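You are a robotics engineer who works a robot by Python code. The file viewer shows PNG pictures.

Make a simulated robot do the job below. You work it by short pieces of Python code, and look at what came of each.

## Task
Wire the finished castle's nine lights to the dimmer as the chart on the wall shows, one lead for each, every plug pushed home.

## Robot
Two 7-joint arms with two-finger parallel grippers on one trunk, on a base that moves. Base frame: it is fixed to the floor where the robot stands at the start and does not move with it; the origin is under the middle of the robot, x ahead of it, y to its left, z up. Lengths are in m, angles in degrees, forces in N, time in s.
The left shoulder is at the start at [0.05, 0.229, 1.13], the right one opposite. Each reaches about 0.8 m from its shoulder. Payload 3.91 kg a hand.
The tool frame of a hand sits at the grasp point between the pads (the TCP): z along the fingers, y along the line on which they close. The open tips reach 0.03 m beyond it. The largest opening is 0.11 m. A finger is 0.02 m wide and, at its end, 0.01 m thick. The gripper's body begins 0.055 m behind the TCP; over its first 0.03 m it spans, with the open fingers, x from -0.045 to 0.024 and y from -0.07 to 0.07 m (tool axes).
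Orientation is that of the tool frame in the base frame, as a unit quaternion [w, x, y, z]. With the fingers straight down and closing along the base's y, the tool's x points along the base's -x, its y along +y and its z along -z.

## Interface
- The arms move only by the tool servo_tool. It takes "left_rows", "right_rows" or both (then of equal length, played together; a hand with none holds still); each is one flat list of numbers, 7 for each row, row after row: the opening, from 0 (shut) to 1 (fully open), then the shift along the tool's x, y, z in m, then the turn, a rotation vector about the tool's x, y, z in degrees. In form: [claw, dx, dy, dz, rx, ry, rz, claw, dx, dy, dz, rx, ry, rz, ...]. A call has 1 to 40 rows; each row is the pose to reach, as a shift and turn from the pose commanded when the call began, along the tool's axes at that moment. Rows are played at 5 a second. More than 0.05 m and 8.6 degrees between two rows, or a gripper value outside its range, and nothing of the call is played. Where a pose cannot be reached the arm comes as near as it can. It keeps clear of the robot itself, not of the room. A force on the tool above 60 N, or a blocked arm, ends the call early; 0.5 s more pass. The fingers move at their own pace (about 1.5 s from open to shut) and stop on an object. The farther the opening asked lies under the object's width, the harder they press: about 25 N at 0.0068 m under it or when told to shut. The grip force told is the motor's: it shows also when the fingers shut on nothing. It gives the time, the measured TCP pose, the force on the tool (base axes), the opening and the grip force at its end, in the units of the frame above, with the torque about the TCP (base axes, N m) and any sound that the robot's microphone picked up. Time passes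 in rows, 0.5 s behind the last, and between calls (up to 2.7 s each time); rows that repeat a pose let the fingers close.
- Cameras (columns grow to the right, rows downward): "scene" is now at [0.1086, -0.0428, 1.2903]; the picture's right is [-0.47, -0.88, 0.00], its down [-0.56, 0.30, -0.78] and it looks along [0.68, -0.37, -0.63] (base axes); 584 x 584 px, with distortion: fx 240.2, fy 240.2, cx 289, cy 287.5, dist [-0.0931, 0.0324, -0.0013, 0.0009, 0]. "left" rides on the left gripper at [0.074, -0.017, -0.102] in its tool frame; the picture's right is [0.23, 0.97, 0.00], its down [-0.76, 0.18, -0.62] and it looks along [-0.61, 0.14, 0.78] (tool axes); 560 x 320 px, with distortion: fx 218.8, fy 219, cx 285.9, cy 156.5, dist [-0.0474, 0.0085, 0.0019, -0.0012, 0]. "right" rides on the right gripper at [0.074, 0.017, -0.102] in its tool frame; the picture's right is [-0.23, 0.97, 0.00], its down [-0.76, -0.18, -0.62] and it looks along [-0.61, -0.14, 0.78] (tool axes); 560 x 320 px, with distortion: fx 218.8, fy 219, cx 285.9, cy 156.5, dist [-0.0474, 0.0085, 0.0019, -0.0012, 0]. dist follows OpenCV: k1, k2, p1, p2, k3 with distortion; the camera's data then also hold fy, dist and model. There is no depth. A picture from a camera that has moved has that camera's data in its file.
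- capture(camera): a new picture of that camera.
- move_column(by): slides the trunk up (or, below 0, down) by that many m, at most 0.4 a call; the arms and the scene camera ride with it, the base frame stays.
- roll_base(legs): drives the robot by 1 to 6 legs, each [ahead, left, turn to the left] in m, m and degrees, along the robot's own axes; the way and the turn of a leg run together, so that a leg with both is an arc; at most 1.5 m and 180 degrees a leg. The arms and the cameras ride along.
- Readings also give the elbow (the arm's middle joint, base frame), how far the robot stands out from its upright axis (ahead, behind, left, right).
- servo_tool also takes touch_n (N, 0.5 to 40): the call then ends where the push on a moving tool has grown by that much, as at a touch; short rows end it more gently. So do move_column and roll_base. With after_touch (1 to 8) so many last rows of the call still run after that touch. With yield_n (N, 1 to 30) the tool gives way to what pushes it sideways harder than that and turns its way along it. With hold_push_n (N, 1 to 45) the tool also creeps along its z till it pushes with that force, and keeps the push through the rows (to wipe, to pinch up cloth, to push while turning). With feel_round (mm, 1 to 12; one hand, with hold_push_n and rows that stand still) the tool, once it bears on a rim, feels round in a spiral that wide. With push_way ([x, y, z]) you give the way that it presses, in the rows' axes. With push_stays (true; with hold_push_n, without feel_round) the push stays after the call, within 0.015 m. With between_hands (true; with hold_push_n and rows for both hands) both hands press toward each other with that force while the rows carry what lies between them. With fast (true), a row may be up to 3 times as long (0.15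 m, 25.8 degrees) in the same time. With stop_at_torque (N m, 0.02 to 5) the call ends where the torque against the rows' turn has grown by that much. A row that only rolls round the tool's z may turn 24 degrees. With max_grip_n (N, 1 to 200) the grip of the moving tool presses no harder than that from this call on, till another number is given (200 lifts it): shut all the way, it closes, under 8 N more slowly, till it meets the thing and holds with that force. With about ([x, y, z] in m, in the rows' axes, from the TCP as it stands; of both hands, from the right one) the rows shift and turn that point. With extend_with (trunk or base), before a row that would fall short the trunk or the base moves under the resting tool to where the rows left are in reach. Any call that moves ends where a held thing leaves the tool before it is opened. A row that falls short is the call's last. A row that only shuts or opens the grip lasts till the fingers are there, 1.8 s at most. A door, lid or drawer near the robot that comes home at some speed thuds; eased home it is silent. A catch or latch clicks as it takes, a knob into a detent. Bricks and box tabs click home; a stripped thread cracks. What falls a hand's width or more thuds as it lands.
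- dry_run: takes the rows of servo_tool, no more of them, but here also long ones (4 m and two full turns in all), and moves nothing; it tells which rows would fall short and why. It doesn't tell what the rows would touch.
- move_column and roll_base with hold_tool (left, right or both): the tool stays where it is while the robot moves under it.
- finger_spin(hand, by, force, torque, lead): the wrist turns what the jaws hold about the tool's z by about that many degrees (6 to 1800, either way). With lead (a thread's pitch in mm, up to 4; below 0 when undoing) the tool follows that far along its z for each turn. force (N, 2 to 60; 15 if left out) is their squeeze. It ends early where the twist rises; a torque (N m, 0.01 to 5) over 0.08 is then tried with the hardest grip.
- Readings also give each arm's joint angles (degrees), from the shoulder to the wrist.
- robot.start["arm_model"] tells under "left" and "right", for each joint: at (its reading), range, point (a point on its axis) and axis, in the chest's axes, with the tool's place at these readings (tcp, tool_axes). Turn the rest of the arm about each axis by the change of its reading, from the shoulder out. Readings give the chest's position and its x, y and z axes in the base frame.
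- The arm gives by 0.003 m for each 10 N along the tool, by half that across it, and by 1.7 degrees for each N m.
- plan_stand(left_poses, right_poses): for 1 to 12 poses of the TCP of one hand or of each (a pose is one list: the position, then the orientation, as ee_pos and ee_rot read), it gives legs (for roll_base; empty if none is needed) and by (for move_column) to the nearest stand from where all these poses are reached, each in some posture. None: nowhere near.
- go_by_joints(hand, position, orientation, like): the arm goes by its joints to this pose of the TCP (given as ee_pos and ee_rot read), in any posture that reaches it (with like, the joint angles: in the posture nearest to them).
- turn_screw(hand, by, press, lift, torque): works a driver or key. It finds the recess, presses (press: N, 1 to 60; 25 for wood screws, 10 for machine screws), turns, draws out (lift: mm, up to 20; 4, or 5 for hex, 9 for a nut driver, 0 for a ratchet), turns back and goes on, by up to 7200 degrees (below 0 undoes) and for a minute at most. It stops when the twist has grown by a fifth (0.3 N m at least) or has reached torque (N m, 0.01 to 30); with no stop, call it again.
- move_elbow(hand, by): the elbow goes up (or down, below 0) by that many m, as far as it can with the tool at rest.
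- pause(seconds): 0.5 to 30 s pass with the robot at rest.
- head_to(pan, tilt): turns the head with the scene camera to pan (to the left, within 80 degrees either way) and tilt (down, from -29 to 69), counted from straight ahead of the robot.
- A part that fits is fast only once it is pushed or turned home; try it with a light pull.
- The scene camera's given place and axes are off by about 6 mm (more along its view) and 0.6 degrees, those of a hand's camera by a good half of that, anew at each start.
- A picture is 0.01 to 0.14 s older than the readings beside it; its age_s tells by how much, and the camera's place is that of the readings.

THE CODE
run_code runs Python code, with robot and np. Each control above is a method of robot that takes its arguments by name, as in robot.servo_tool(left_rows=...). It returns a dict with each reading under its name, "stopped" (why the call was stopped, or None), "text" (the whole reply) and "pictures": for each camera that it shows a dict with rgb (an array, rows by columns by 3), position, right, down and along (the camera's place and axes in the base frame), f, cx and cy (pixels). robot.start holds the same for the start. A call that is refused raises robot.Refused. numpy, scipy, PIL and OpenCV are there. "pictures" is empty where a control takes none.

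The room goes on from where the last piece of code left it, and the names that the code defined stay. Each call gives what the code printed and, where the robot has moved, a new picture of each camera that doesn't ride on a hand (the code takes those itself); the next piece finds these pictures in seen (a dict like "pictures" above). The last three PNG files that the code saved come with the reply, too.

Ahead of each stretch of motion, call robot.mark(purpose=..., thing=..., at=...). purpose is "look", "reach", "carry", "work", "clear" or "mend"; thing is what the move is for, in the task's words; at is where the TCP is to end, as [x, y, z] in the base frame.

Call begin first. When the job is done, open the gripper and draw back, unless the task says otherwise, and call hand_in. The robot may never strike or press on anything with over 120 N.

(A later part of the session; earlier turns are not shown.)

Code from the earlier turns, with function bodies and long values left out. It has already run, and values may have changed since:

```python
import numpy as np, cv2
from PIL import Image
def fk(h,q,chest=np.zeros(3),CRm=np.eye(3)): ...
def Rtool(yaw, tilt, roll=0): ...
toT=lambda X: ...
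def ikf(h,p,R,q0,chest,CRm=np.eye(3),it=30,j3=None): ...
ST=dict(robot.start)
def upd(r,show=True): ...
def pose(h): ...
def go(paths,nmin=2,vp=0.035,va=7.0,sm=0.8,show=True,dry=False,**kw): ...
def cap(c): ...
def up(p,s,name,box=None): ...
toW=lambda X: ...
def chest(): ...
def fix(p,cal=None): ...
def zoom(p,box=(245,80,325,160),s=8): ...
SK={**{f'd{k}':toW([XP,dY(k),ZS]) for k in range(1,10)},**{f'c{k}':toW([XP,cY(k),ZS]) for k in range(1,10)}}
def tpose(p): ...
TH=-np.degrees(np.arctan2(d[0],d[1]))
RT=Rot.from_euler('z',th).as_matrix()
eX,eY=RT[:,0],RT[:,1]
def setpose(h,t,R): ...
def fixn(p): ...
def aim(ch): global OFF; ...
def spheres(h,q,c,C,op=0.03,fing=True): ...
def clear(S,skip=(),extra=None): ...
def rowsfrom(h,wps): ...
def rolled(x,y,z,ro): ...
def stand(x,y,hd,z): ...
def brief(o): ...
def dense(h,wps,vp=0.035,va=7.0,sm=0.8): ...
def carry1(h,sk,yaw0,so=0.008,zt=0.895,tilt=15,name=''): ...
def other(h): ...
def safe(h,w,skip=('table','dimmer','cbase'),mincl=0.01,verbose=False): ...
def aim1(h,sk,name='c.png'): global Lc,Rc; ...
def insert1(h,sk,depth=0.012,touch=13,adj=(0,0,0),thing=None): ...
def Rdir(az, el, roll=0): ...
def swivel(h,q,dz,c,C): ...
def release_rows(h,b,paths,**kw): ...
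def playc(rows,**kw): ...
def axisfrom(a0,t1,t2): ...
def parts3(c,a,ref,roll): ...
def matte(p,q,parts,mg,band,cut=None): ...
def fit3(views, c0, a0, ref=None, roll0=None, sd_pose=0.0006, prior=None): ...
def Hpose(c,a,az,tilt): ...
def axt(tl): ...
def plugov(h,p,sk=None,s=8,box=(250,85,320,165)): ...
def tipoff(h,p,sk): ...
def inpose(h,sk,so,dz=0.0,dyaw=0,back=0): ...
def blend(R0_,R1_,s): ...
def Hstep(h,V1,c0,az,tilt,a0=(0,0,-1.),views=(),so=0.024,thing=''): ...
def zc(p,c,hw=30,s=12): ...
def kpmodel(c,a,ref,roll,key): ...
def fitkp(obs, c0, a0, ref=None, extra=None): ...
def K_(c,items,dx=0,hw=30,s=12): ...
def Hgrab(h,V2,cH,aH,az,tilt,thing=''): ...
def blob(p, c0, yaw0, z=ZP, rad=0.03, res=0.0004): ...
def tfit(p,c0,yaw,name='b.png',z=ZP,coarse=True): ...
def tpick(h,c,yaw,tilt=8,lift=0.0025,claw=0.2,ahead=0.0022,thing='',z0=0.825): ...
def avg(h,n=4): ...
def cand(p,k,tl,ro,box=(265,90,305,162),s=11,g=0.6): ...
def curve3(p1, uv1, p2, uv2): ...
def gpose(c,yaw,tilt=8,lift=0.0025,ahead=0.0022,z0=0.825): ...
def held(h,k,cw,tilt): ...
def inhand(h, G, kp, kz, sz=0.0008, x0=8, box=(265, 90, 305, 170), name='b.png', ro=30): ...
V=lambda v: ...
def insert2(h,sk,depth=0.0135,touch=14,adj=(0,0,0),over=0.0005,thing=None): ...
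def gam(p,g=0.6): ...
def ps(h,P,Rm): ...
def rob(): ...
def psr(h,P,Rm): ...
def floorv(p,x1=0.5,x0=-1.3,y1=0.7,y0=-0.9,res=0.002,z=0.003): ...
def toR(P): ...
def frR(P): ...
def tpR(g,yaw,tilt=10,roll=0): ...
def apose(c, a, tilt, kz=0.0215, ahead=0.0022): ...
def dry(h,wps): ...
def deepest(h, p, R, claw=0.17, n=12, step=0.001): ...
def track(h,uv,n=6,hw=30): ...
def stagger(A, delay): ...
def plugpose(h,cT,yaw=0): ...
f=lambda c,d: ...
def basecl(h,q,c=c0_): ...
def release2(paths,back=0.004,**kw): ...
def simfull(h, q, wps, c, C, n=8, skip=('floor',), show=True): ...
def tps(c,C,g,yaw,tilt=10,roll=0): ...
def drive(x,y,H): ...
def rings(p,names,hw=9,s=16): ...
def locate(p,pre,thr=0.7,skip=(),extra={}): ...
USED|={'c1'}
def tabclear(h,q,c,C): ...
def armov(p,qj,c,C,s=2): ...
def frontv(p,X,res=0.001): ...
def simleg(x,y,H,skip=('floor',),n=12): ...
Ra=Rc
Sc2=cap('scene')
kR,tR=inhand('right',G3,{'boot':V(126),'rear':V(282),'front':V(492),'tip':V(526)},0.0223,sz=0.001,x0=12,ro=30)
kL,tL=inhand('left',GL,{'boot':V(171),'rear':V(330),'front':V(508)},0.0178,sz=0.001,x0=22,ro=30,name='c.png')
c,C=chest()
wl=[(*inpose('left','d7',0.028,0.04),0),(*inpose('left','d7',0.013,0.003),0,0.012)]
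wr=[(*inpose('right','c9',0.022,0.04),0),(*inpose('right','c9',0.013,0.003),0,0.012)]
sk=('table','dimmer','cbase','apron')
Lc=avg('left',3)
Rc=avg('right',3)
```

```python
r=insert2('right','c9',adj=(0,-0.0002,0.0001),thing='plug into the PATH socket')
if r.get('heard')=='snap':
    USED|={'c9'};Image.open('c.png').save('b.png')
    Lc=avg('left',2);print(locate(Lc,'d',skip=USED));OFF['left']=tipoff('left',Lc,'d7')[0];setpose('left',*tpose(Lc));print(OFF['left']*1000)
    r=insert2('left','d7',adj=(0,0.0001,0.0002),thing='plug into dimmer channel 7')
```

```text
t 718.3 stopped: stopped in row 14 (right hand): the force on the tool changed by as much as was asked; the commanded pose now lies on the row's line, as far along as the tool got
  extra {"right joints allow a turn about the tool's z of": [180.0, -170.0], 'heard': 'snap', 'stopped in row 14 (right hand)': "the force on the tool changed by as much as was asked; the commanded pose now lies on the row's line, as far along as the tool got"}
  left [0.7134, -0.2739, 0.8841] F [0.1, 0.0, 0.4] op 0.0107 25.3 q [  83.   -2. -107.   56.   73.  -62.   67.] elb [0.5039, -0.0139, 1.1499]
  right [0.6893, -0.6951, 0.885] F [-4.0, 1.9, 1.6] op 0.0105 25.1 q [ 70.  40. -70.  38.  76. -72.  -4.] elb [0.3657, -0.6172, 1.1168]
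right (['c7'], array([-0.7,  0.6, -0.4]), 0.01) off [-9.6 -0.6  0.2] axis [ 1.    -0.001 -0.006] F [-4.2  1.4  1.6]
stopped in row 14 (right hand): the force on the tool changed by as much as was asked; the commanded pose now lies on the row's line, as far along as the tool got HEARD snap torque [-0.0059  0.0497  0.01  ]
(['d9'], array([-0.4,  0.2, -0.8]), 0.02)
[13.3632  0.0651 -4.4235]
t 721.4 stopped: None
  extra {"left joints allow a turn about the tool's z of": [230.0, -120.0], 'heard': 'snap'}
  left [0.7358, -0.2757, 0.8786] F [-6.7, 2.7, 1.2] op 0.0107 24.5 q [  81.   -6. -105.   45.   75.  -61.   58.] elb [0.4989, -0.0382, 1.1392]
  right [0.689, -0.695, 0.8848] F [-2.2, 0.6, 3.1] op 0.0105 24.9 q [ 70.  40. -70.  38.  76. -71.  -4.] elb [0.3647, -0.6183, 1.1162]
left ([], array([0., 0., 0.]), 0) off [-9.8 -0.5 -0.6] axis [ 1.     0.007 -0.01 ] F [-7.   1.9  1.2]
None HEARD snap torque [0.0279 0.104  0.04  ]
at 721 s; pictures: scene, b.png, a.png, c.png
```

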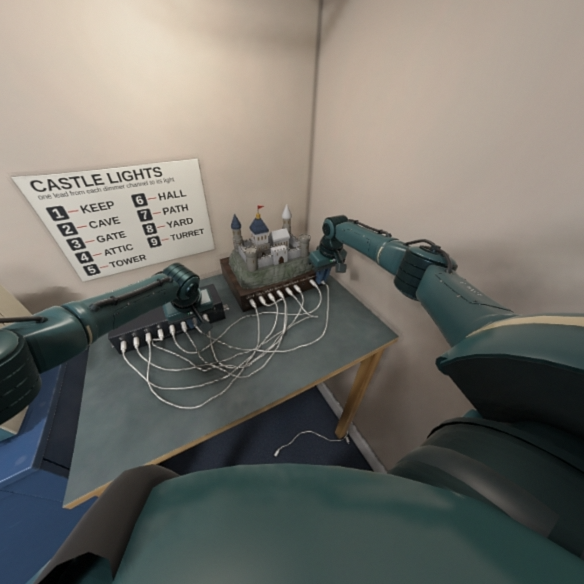

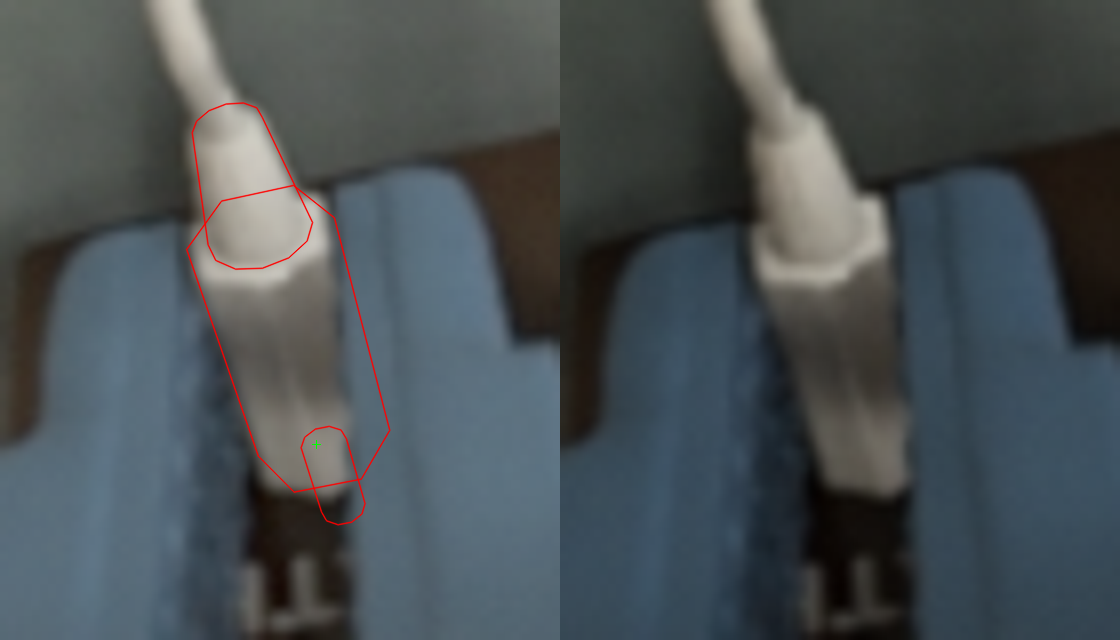

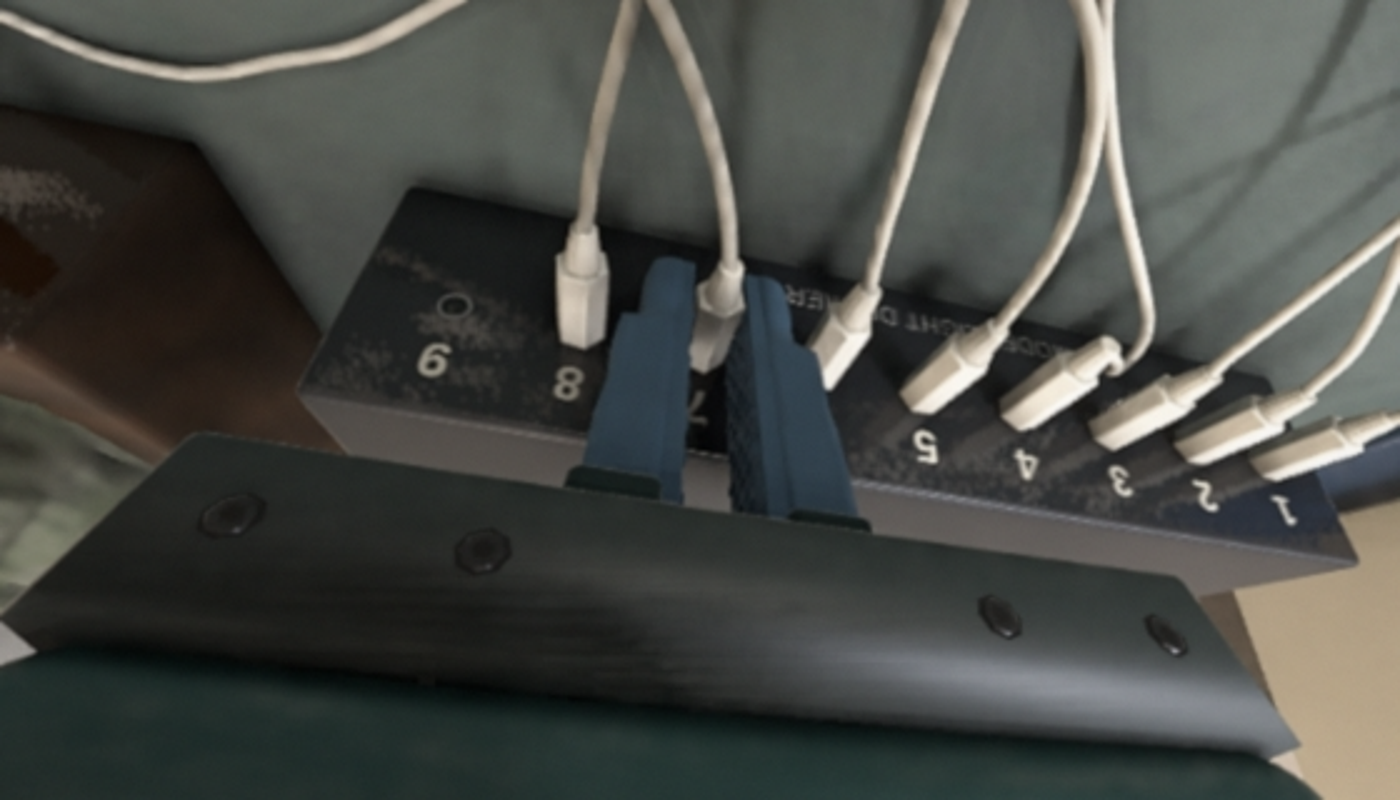

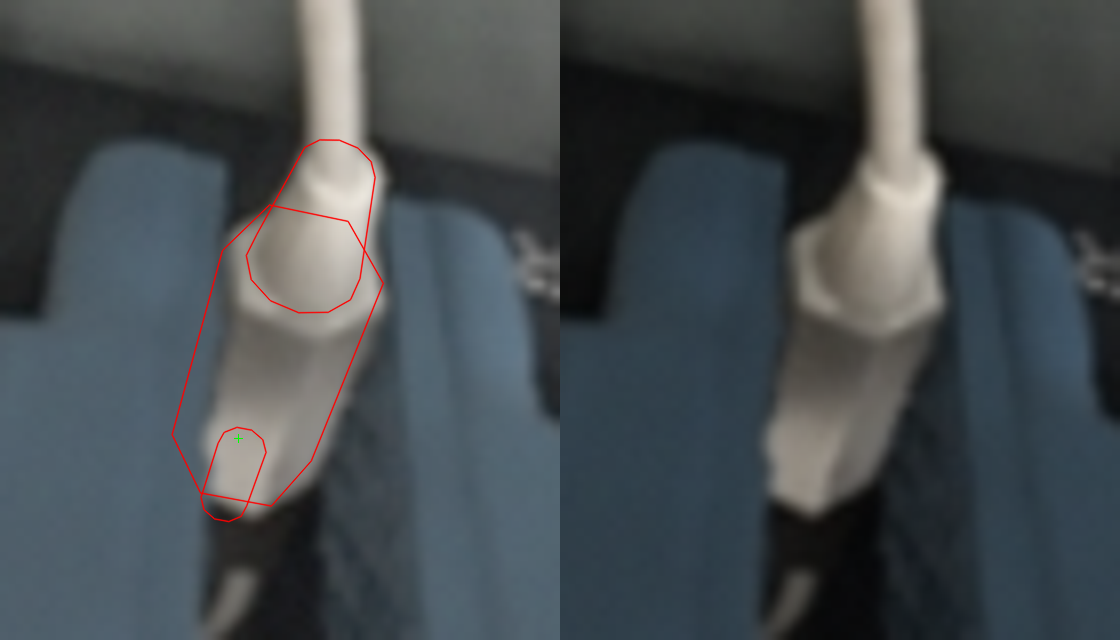

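```python
USED|={'d7'}
o,Rb=rob();HT=np.degrees(np.arctan2(Rb[1,0],Rb[0,0]))-TH
pl,Rl=pose('left');pr,Rr_=pose('right')
wl=[(pl+[0,0,0.035]-eX*0.006,Rl,0.2,0.018),(pl+[0,0,0.09]-eX*0.07+eY*0.03,Rl,0.25),(frR([0.32,0.17,0.95]),Rdir(HT-100,52),0.3)]
wr=[(pr+[0,0,0.035]-eX*0.004,Rr_,0.2,0.018),(pr+[0,0,0.075]-eX*0.03+eY*0.07,Rr_,0.2),(*tpR([0.52,-0.22,0.96],15,12),0.2)]
sk=('table','dimmer','cbase','apron')
safe('left',wl,skip=sk,verbose=True);safe('right',wr,skip=sk,verbose=True)
rows=release2({'left':wl,'right':wr},back=0.0003,sm=0.6);rows['left'][:,1:4]+=(-eX*0.0022)@Rl
robot.mark(purpose='clear',thing='lead for channel 7 (PATH)',at=list(wr[-1][0]))
playc(rows);print(len(rows['left']))
S=cap('scene');Image.fromarray(zoom(gam(S),(100,260,360,420),6)).save('a.png')
cE,yE=tfit(Ra,(0.115,-0.436),120,z=0.010)
Image.fromarray(floorv(S,0.3,-0.1,-0.3,-0.85,0.0008,0.009)).save('c.png')
```

```text
[  85.   -3. -104.   52.   76.  -65.   61.] elbow [ 0.02  -0.064  1.162] wrist [ 0.206 -0.289  1.092] (17.91417906700436, 2) (0.10510005003456321, 'castle:9')
    [  94.   11. -104.   81.   75.  -71.   76.] elbow [0.021 0.009 1.209] wrist [ 0.142 -0.259  1.147] (17.91417906700436, 2) (0.10510005003456321, 'castle:9')
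    [ 75.  72. -93. 125. 108. -54. 122.] elbow [-0.176  0.259  1.162] wrist [0.008 0.029 1.1  ] (17.91417906700436, 2) (0.10510005003456321, 'castle:9')
left [ 75.  72. -93. 125. 108. -54. 122.] ((17.91417906700436, 2), (0.10510005003456321, 'castle:9'))
    [ 73.  43. -70.  44.  75. -75.  -1.] elbow [-0.056 -0.685  1.129] wrist [ 0.243 -0.709  1.106] (37.570267703541674, 4) (0.0188558076367936, 'castle:11')
    [ 73.  49. -70.  68.  74. -82.  17.] elbow [-0.076 -0.708  1.138] wrist [ 0.217 -0.639  1.146] (33.21271651409151, 6) (0.0188558076367936, 'castle:11')
    [ 73.  46. -72.  97.  73. -87.  33.] elbow [-0.066 -0.698  1.133] wrist [ 0.146 -0.487  1.168] (27.75833656967204, 6) (0.0188558076367936, 'castle:11')
right [ 73.  46. -72.  97.  73. -87.  33.] ((27.75833656967204, 6), (0.0188558076367936, 'castle:11'))
t 726.7 stopped: None
  extra {"left joints allow a turn about the tool's z of": [290.0, -50.0], "right joints allow a turn about the tool's z of": [140.0, -200.0]}
  left [0.4699, -0.039, 0.9462] F [0.1, 0.1, 0.0] op 0.033 0.2 q [ 76.  72. -94. 126. 108. -54. 121.] elb [0.3499, 0.3197, 1.1637]
  right [0.6176, -0.4516, 0.9809] F [-0.6, -0.5, -0.2] op 0.0219 0.1 q [ 73.  46. -71.  98.  73. -88.  33.] elb [0.3401, -0.6429, 1.1284]
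22
plug [ 0.1199 -0.444   0.01  ] yaw 113.9 err 0.252 coarse [ 0.1186 -0.4408] 114
at 727 s; pictures: scene, a.png, b.png, c.png
```

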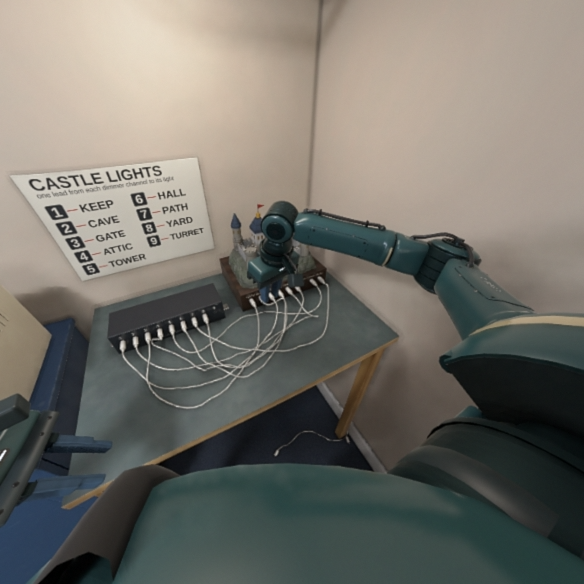

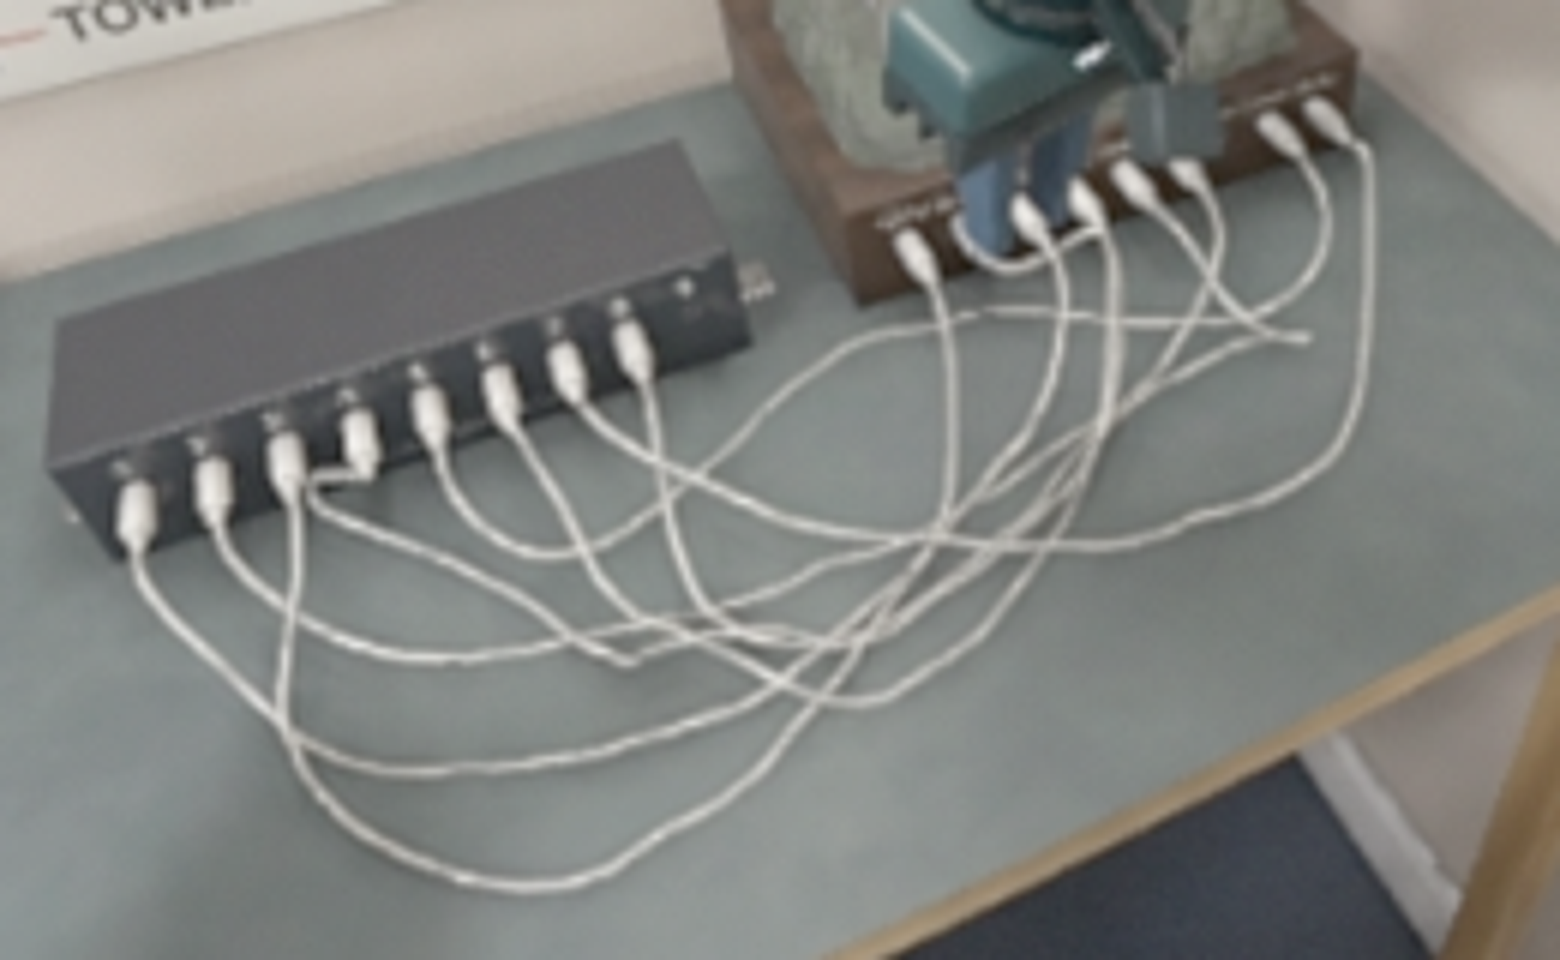

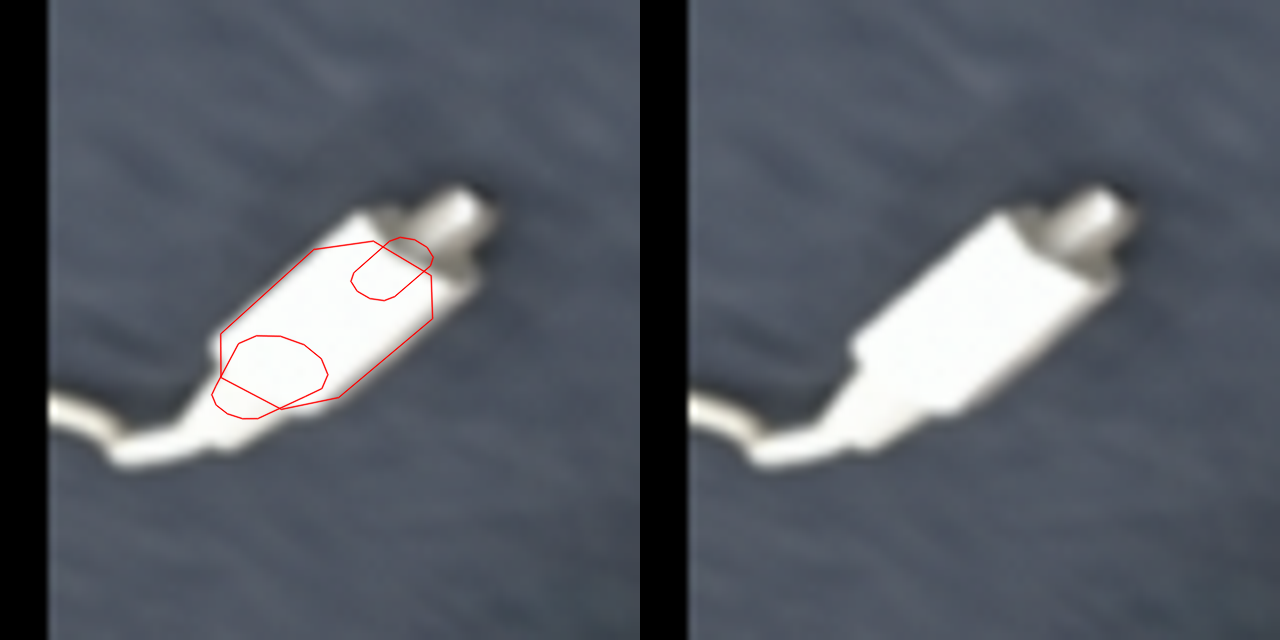

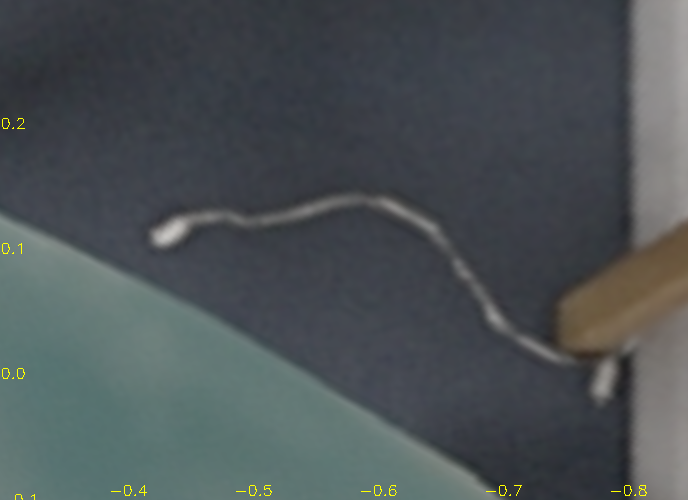

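```python
best=[]
for yw in(115,135):
  for pit in(-25,0):
    a0=RT@[np.cos(np.radians(yw))*np.cos(np.radians(pit)),np.sin(np.radians(yw))*np.cos(np.radians(pit)),np.sin(np.radians(pit))]
    zfloor=lambda c,a:np.r_[(min((c+a*0.01175)[2]-0.0054*np.sqrt(1-a[2]**2),(c+a*0.0205)[2]-0.0017,(c-a*0.01175)[2]-0.0054)-0.0047)/0.001*0.35]
    c3,a3,ro,o=fit3([(Ra,fixn(Ra),1),(S,fix(S),0.7),(Sc2,fix(Sc2),0.5)],toW([0.118,-0.44,0.012]),a0,ref=np.cross([0,0,1.],a0),roll0=0,prior=zfloor)
    aT=a3@RT;print('  yaw',np.degrees(np.arctan2(aT[1],aT[0])).round(),'pitch',np.degrees(np.arcsin(aT[2])).round())
```

```text
fit [ 0.1172 -0.4386  0.0131] axis [-0.388  0.867 -0.313] roll 12 cost 5.88 offs [[0.2, -0.1, -0.1], [-1.5, 0.2, -0.3], [-0.0, 0.1, -0.0]]
  yaw 114.0 pitch -18.0
fit [ 0.1173 -0.4386  0.0131] axis [-0.388  0.867 -0.313] roll 12 cost 5.92 offs [[0.2, -0.1, -0.1], [-1.4, 0.2, -0.3], [-0.0, 0.1, -0.0]]
  yaw 114.0 pitch -18.0
fit [ 0.1169 -0.4378  0.0131] axis [-0.373  0.847 -0.377] roll 57 cost 5.25 offs [[0.2, -0.0, -0.2], [-1.5, 0.1, -0.3], [-0.0, -0.0, -0.0]]
  yaw 114.0 pitch -22.0
fit [ 0.1171 -0.4383  0.0132] axis [-0.384  0.864 -0.327] roll 19 cost 5.76 offs [[0.2, -0.0, -0.1], [-1.5, 0.2, -0.3], [-0.1, 0.0, -0.0]]
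  yaw 114.0 pitch -19.0
at 727 s; pictures: c.png
```

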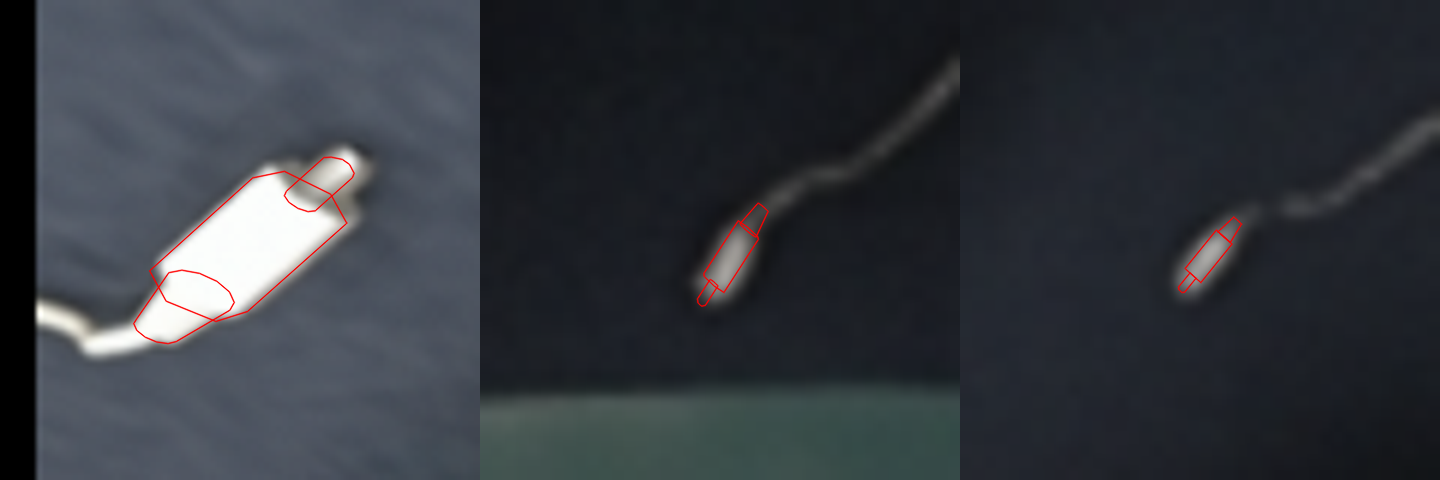

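```python
cE=toW([0.117,-0.4383,0.0131]);RE=Rtool(114+TH,-3);pE=cE-RE@[-0.002,0,0.0185];print(toT(pE))
c2,C2=stand(-0.337,-0.40,70,0.784);q,e,_=ikf('right',pE,RE,[5,32,-86,28,6,0,45],c2,C2,it=80);print(q.round(),e,tabclear('right',q,c2,C2),clear(spheres('right',q,c2,C2),('floor',)))
assert simleg(-0.56,-0.40,70)>0.015
robot.mark(purpose='reach',thing='lead for channel 9 (TURRET), on the floor',at=list(pE))
r=drive(-0.56,-0.40,70)
o,Rb=rob();c,C=chest();c2,C2=stand(-0.339,-0.40,70,c[2]-0.4);print(c,ST['trunk travel left (down, up)'])
pv=pE+[0,0,0.036]-eX*0.02;pvR=C2.T@(pv-c2);RvR=C2.T@RE
qv,e,_=ikf('right',c+C@pvR,C@RvR,[-5,42,-65,52,-5,-10,45],c,C,it=60);print(qv.round(),e,tabclear('right',qv,c2,C2))
q0=np.array(ST['right_joint angles']);w=[]
for s in np.linspace(0,1,7)[1:]:
    t,R,pts,_=fk('right',q0+(qv-q0)*s,c,C);w.append((t,R,0.2));print(toR(t).round(2))
w2=[w[1],w[3],w[5]];q=simfull('right',q0,w2,c,C,n=6);print(tabclear('right',q,c2,C2),clear(spheres('right',q,c2,C2),('floor',)))
```

```text
[ 0.1174 -0.4392  0.0317]
[  16.   30. -130.   26.   19.    7.   61.] 2.060773153950642e-05 (0.096, array([-0.105, -0.431,  0.784]), array([ 0.05 , -0.418,  0.515])) (0.025295658302617013, 'apron:0')
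{'left': (0.098, 'table:14', np.float64(0.0)), 'right': (0.047, 'wall:2', np.float64(0.0)), 'base': (0.099, 'legL:0', np.float64(0.0))}
t 730.2 stopped: None
  left [-0.1085, 0.0852, 0.9448] F [-0.2, -0.7, 0.4] op 0.033 0.0 q [ 76.  72. -94. 126. 108. -54. 121.] elb [-0.4907, 0.1122, 1.1619]
  right [0.3292, 0.0621, 0.9814] F [1.0, -0.2, -0.2] op 0.0219 0.1 q [ 73.  46. -71.  98.  73. -88.  33.] elb [0.4014, -0.2623, 1.1269]
leg [-0.287  0.014 69.913] now [-0.567 -0.395] 67.5 None
[-0.1163 -0.2847  1.1913] [-0.411, 0.092]
[  18.   42. -115.   50.   30.   -7.   35.] 3.8648201602149356e-05 (0.083, array([-0.107, -0.431,  0.791]), array([ 0.098, -0.435,  0.558]))
[ 0.52 -0.25  0.86]
[ 0.49 -0.28  0.74]
[ 0.43 -0.32  0.64]
[ 0.34 -0.36  0.55]
[ 0.23 -0.4   0.5 ]
[ 0.11 -0.43  0.47]
    [ 52.  45. -81.  82.  57. -63.  32.] margin (31, 6) room (0.053, 'table:9') base (0.367, 17) step 5
    [ 31.  44. -90.  66.  42. -37.  29.] margin (56, 6) room (0.051, 'table:9') base (0.19, 17) step 6
    [  14.   43. -105.   50.   42.   -9.   15.] margin (42, 3) room (0.07, 'table:4') base (0.114, 17) step 6
(0.083, array([-0.107, -0.431,  0.791]), array([ 0.097, -0.45 ,  0.558])) (0.00490178876844409, 'apron:0')
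at 730 s; pictures: scene
```

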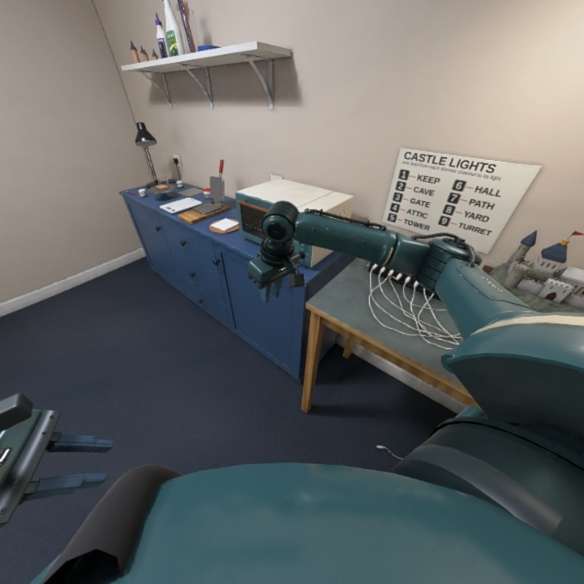

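```python
robot.mark(purpose='reach',thing='lead for channel 9 (TURRET), on the floor',at=list(pE))
go({'right':w2},vp=0.04)
c,C=chest();q=ST['right_joint angles'];cl=[round(clear(spheres('right',q,c-[0,0,d],C))[0],3) for d in np.linspace(0,0.4,9)];print(cl,ST['trunk travel left (down, up)'])
assert min(cl)>0.02
r=upd(robot.move_column(by=-0.4));print(ST['stands out'],ST['trunk travel left (down, up)'],chest()[0])
Rc=cap('right');up(gam(Rc),2.5,'a.png')
c,C=chest();q=ST['right_joint angles']
for X0 in(-0.339,-0.345):
    c2,C2=stand(X0,-0.40,70,c[2]);print(X0,clear(spheres('right',q,c2,C2)),tabclear('right',q,c2,C2))
    c2[2]=0.783;simfull('right',q,[(pE+[0,0,0.012],RE),(pE,RE)],c2,C2)
```

```text
t 734.9 stopped: None
  extra {"right joints allow a turn about the tool's z of": [330.0, -300.0]}
  left [-0.1086, 0.085, 0.9449] F [-0.6, -0.9, 0.1] op 0.033 0.0 q [ 76.  72. -94. 126. 108. -54. 121.] elb [-0.4907, 0.1122, 1.1619]
  right [0.3081, -0.3937, 0.4668] F [-0.9, 0.1, 1.1] op 0.0219 0.1 q [  13.   43. -103.   50.   43.   -9.   13.] elb [0.3054, -0.4078, 0.9591]
[0.082, 0.081, 0.061, 0.057, 0.062, 0.082, 0.097, 0.091, 0.041] [-0.411, 0.092]
t 740.4 stopped: None
  left [-0.1076, 0.0843, 0.5462] F [0.4, -0.5, 0.7] op 0.033 0.0 q [ 76.  72. -94. 126. 108. -54. 121.] elb [-0.4872, 0.1108, 0.7596]
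  right [0.3091, -0.3936, 0.0694] F [0.2, -0.4, -0.2] op 0.0219 0.2 q [  14.   44. -105.   50.   40.   -9.   17.] elb [0.309, -0.403, 0.5588]
[0.396, 0.295, 0.58, 0.493] [-0.011, 0.492] [-0.1155 -0.2821  0.7898]
-0.339 (0.004868573506103618, 'apron:0') (0.084, array([-0.107, -0.431,  0.79 ]), array([ 0.098, -0.451,  0.557]))
    [  21.   34. -135.   36.   59.    4.   23.] margin (12, 3) room (0.008, 'apron:0') base (0.069, 11) step 5
    [  20.   27. -150.   26.   59.   10.   39.] margin (-3, 3) room (0.019, 'apron:0') base (0.036, 2) step 2
-0.345 (0.010543754854832374, 'apron:0') (0.088, array([-0.113, -0.431,  0.79 ]), array([ 0.092, -0.451,  0.557]))
    [  22.   33. -140.   35.   60.    6.   27.] margin (7, 3) room (0.014, 'apron:0') base (0.066, 2) step 6
    [  19.   26. -154.   24.   59.   12.   44.] margin (-7, 3) room (0.026, 'apron:0') base (0.031, 2) step 3
at 740 s; pictures: scene, a.png
```

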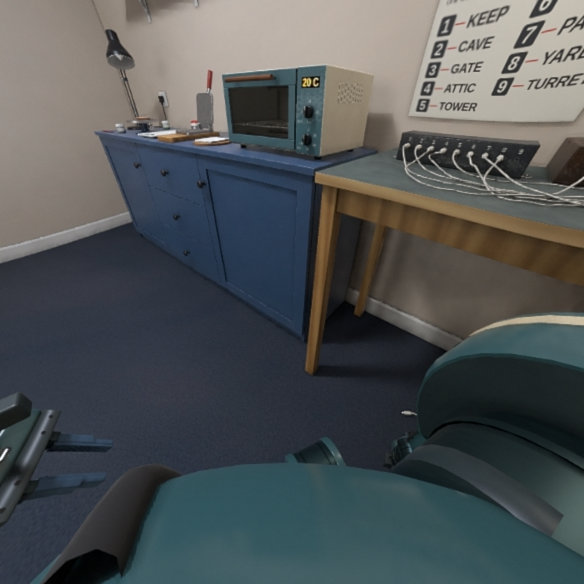

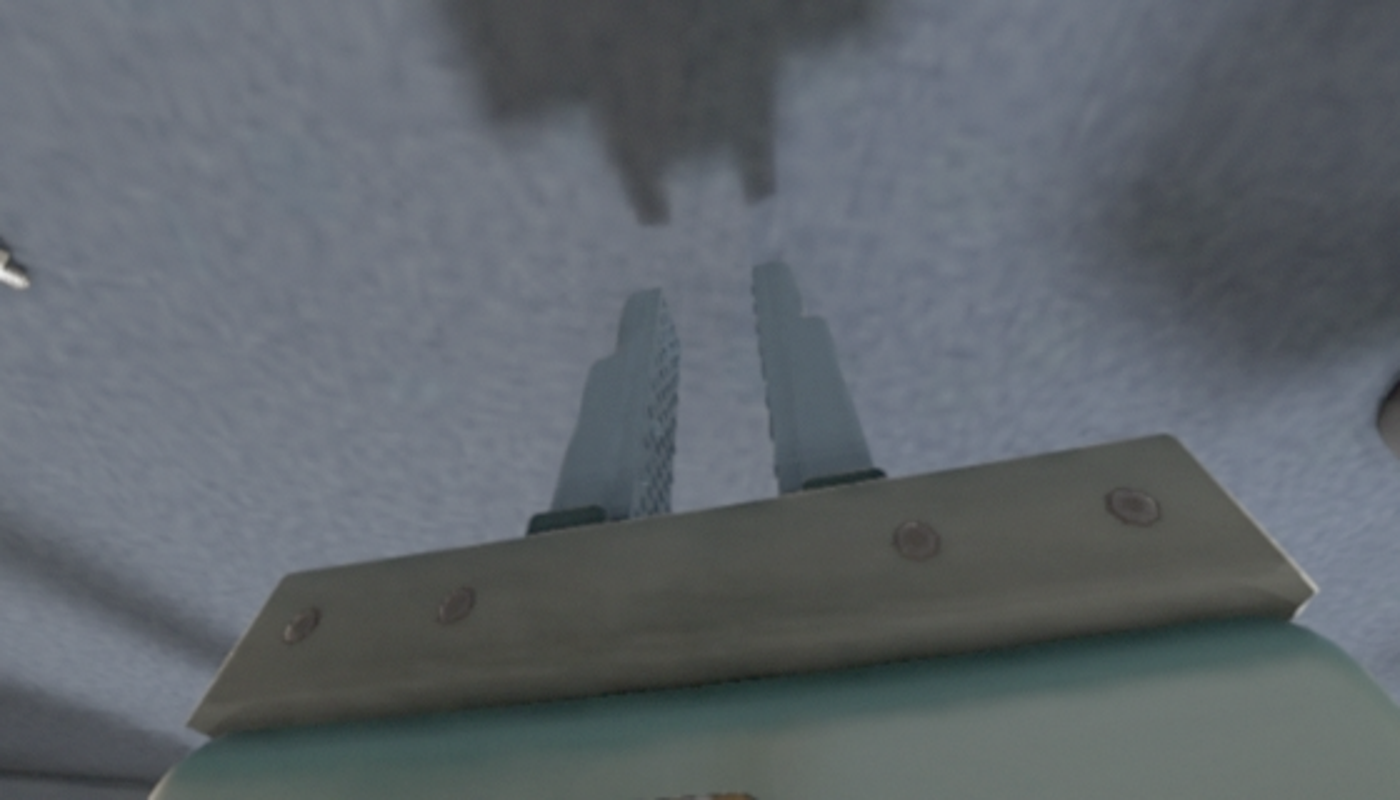

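```python
c,C=chest();c2,C2=stand(-0.338,-0.40,70,c[2]-0.008)
back_=lambda p,R:(c+C@(C2.T@(p-c2)),C@C2.T@R,0.2,0.01)
go({'right':[back_(pE+[0,0,0.012],RE),back_(pE-[0,0,0.001],RE)]},dry=True)
assert simleg(-0.338,-0.40,70)>0.002
robot.mark(purpose='reach',thing='lead for channel 9 (TURRET), on the floor',at=list(pE))
r=drive(-0.338,-0.40,70)
Rb1=avg('right',2);up(gam(Rb1),2.5,'a.png')
a0=RT@[-0.384,0.864,-0.327]
c3,a3,ro,o=fit3([(Ra,fixn(Ra),0.7),(Rb1,fixn(Rb1),1)],cE,a0,ref=np.cross([0,0,1.],a0),prior=zfloor,sd_pose=0.001)
aT=a3@RT;print('  yaw',np.degrees(np.arctan2(aT[1],aT[0])).round(1),'pitch',np.degrees(np.arcsin(aT[2])).round(1))
```

```text
DRY 6 every row is in reach
{'left': (0.369, 'legL:8', np.float64(1.0)), 'right': (0.001, 'apron:0', np.float64(1.0)), 'base': (0.126, 'wall:0', np.float64(0.75))}
Traceback (most recent call last):
  File "code210", line 4, in <module>
    assert simleg(-0.338,-0.40,70)>0.002
           ^^^^^^^^^^^^^^^^^^^^^^^^^^^^^
AssertionError
at 740 s; pictures: scene
```

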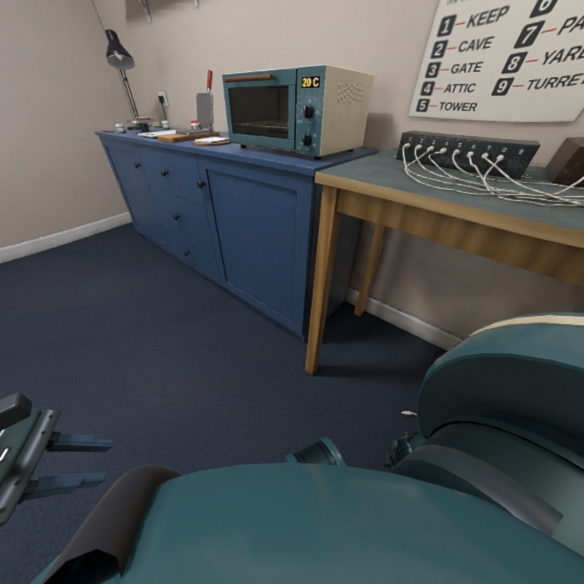

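```python
c2,C2=stand(-0.342,-0.40,70,c[2]-0.008)
go({'right':[back_(pE+[0,0,0.012],RE),back_(pE-[0,0,0.001],RE)]},dry=True)
assert simleg(-0.341,-0.40,70)>0.002
robot.mark(purpose='reach',thing='lead for channel 9 (TURRET), on the floor',at=list(pE))
r=drive(-0.341,-0.40,70)
Rb1=avg('right',2);up(gam(Rb1),2.5,'a.png')
a0=RT@[-0.384,0.864,-0.327]
c3,a3,ro,o=fit3([(Ra,fixn(Ra),0.7),(Rb1,fixn(Rb1),1)],cE,a0,ref=np.cross([0,0,1.],a0),prior=zfloor,sd_pose=0.001)
aT=a3@RT;print('  yaw',np.degrees(np.arctan2(aT[1],aT[0])).round(1),'pitch',np.degrees(np.arcsin(aT[2])).round(1))
```

```text
DRY 6 every row is in reach
{'left': (0.372, 'legL:8', np.float64(1.0)), 'right': (0.004, 'apron:0', np.float64(1.0)), 'base': (0.126, 'wall:0', np.float64(1.0))}
t 742.7 stopped: None
  left [0.0973, 0.0549, 0.5457] F [-0.3, -0.3, -0.2] op 0.033 0.2 q [ 76.  72. -94. 126. 108. -54. 121.] elb [-0.2838, 0.0649, 0.7618]
  right [0.5345, -0.4044, 0.067] F [-0.5, 0.3, -0.5] op 0.0219 0.1 q [  14.   43. -105.   50.   41.   -9.   17.] elb [0.5335, -0.4141, 0.5599]
leg [ 0.077 -0.213  2.457] now [-0.34  -0.399] 70.0 None
fit [ 0.1156 -0.4347  0.0147] axis [-0.367  0.835 -0.411] roll 17 cost 9.03 offs [[0.1, 0.0, -0.2], [-0.1, -0.0, 0.0]]
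  yaw 113.8 pitch -24.2
at 743 s; pictures: scene, a.png, c.png
```

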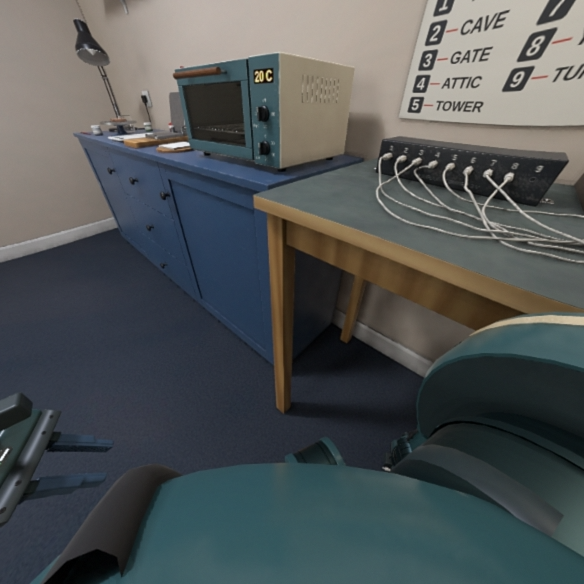

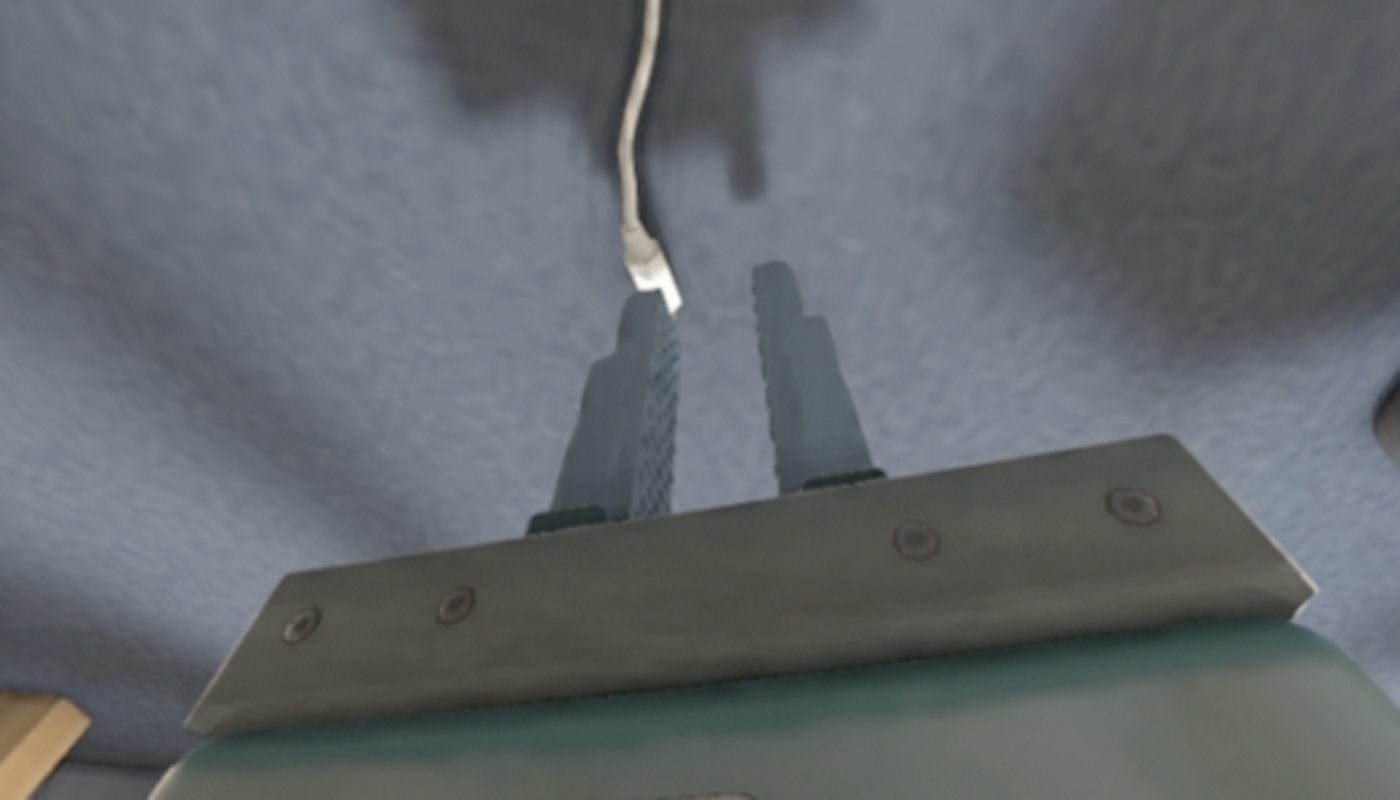

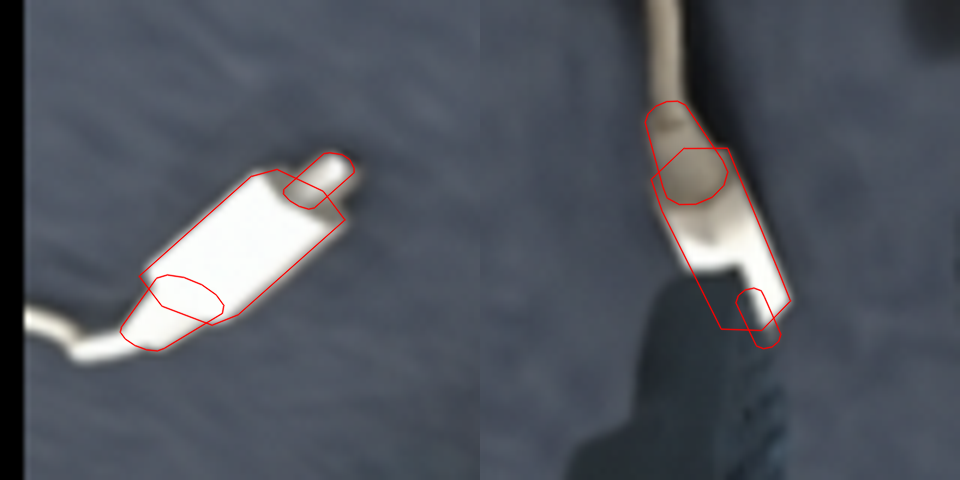

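```python
cE=c3+o[1];RE=Rtool(113.8+TH,-3);kE=np.array([-0.002,0,0.0185]);pE=cE-RE@kE
setpose('right',*tpose(Rb1))
go({'right':[(pE+[0,0,0.02],RE,0.2,0.01),(pE,RE,0.2,0.008)]},dry=True)
robot.mark(purpose='reach',thing='lead for channel 9 (TURRET), on the floor',at=list(pE))
go({'right':[(pE+[0,0,0.018],RE,0.2,0.01)]});Rb2=avg('right',2);up(gam(Rb2),2.5,'a.png')
c4,a4,ro,o4=fit3([(Ra,fixn(Ra),0.7),(Rb2,fixn(Rb2),1)],c3,a3,ref=np.cross([0,0,1.],a0),prior=zfloor,sd_pose=0.001)
aT=a4@RT;print('  yaw',np.degrees(np.arctan2(aT[1],aT[0])).round(1),'pitch',np.degrees(np.arcsin(aT[2])).round(1),chest()[0])
```

```text
DRY 7 every row is in reach
t 743.9 stopped: None
  extra {"right joints allow a turn about the tool's z of": [170.0, -310.0]}
  left [0.096, 0.0552, 0.5462] F [0.5, 0.2, 0.0] op 0.033 0.1 q [ 76.  72. -94. 126. 108. -54. 121.] elb [-0.2843, 0.0623, 0.7633]
  right [0.5515, -0.4021, 0.0514] F [0.2, 0.7, -0.3] op 0.0219 0.2 q [  22.   34. -135.   37.   60.    3.   22.] elb [0.5181, -0.3673, 0.5387]
fit [ 0.1148 -0.434   0.0144] axis [-0.364  0.845 -0.392] roll 10 cost 6.08 offs [[0.8, -0.2, 0.4], [-0.8, 0.2, -0.5]]
  yaw 113.3 pitch -23.0 [ 0.1038 -0.3139  0.7911]
at 744 s; pictures: scene, a.png, c.png
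```

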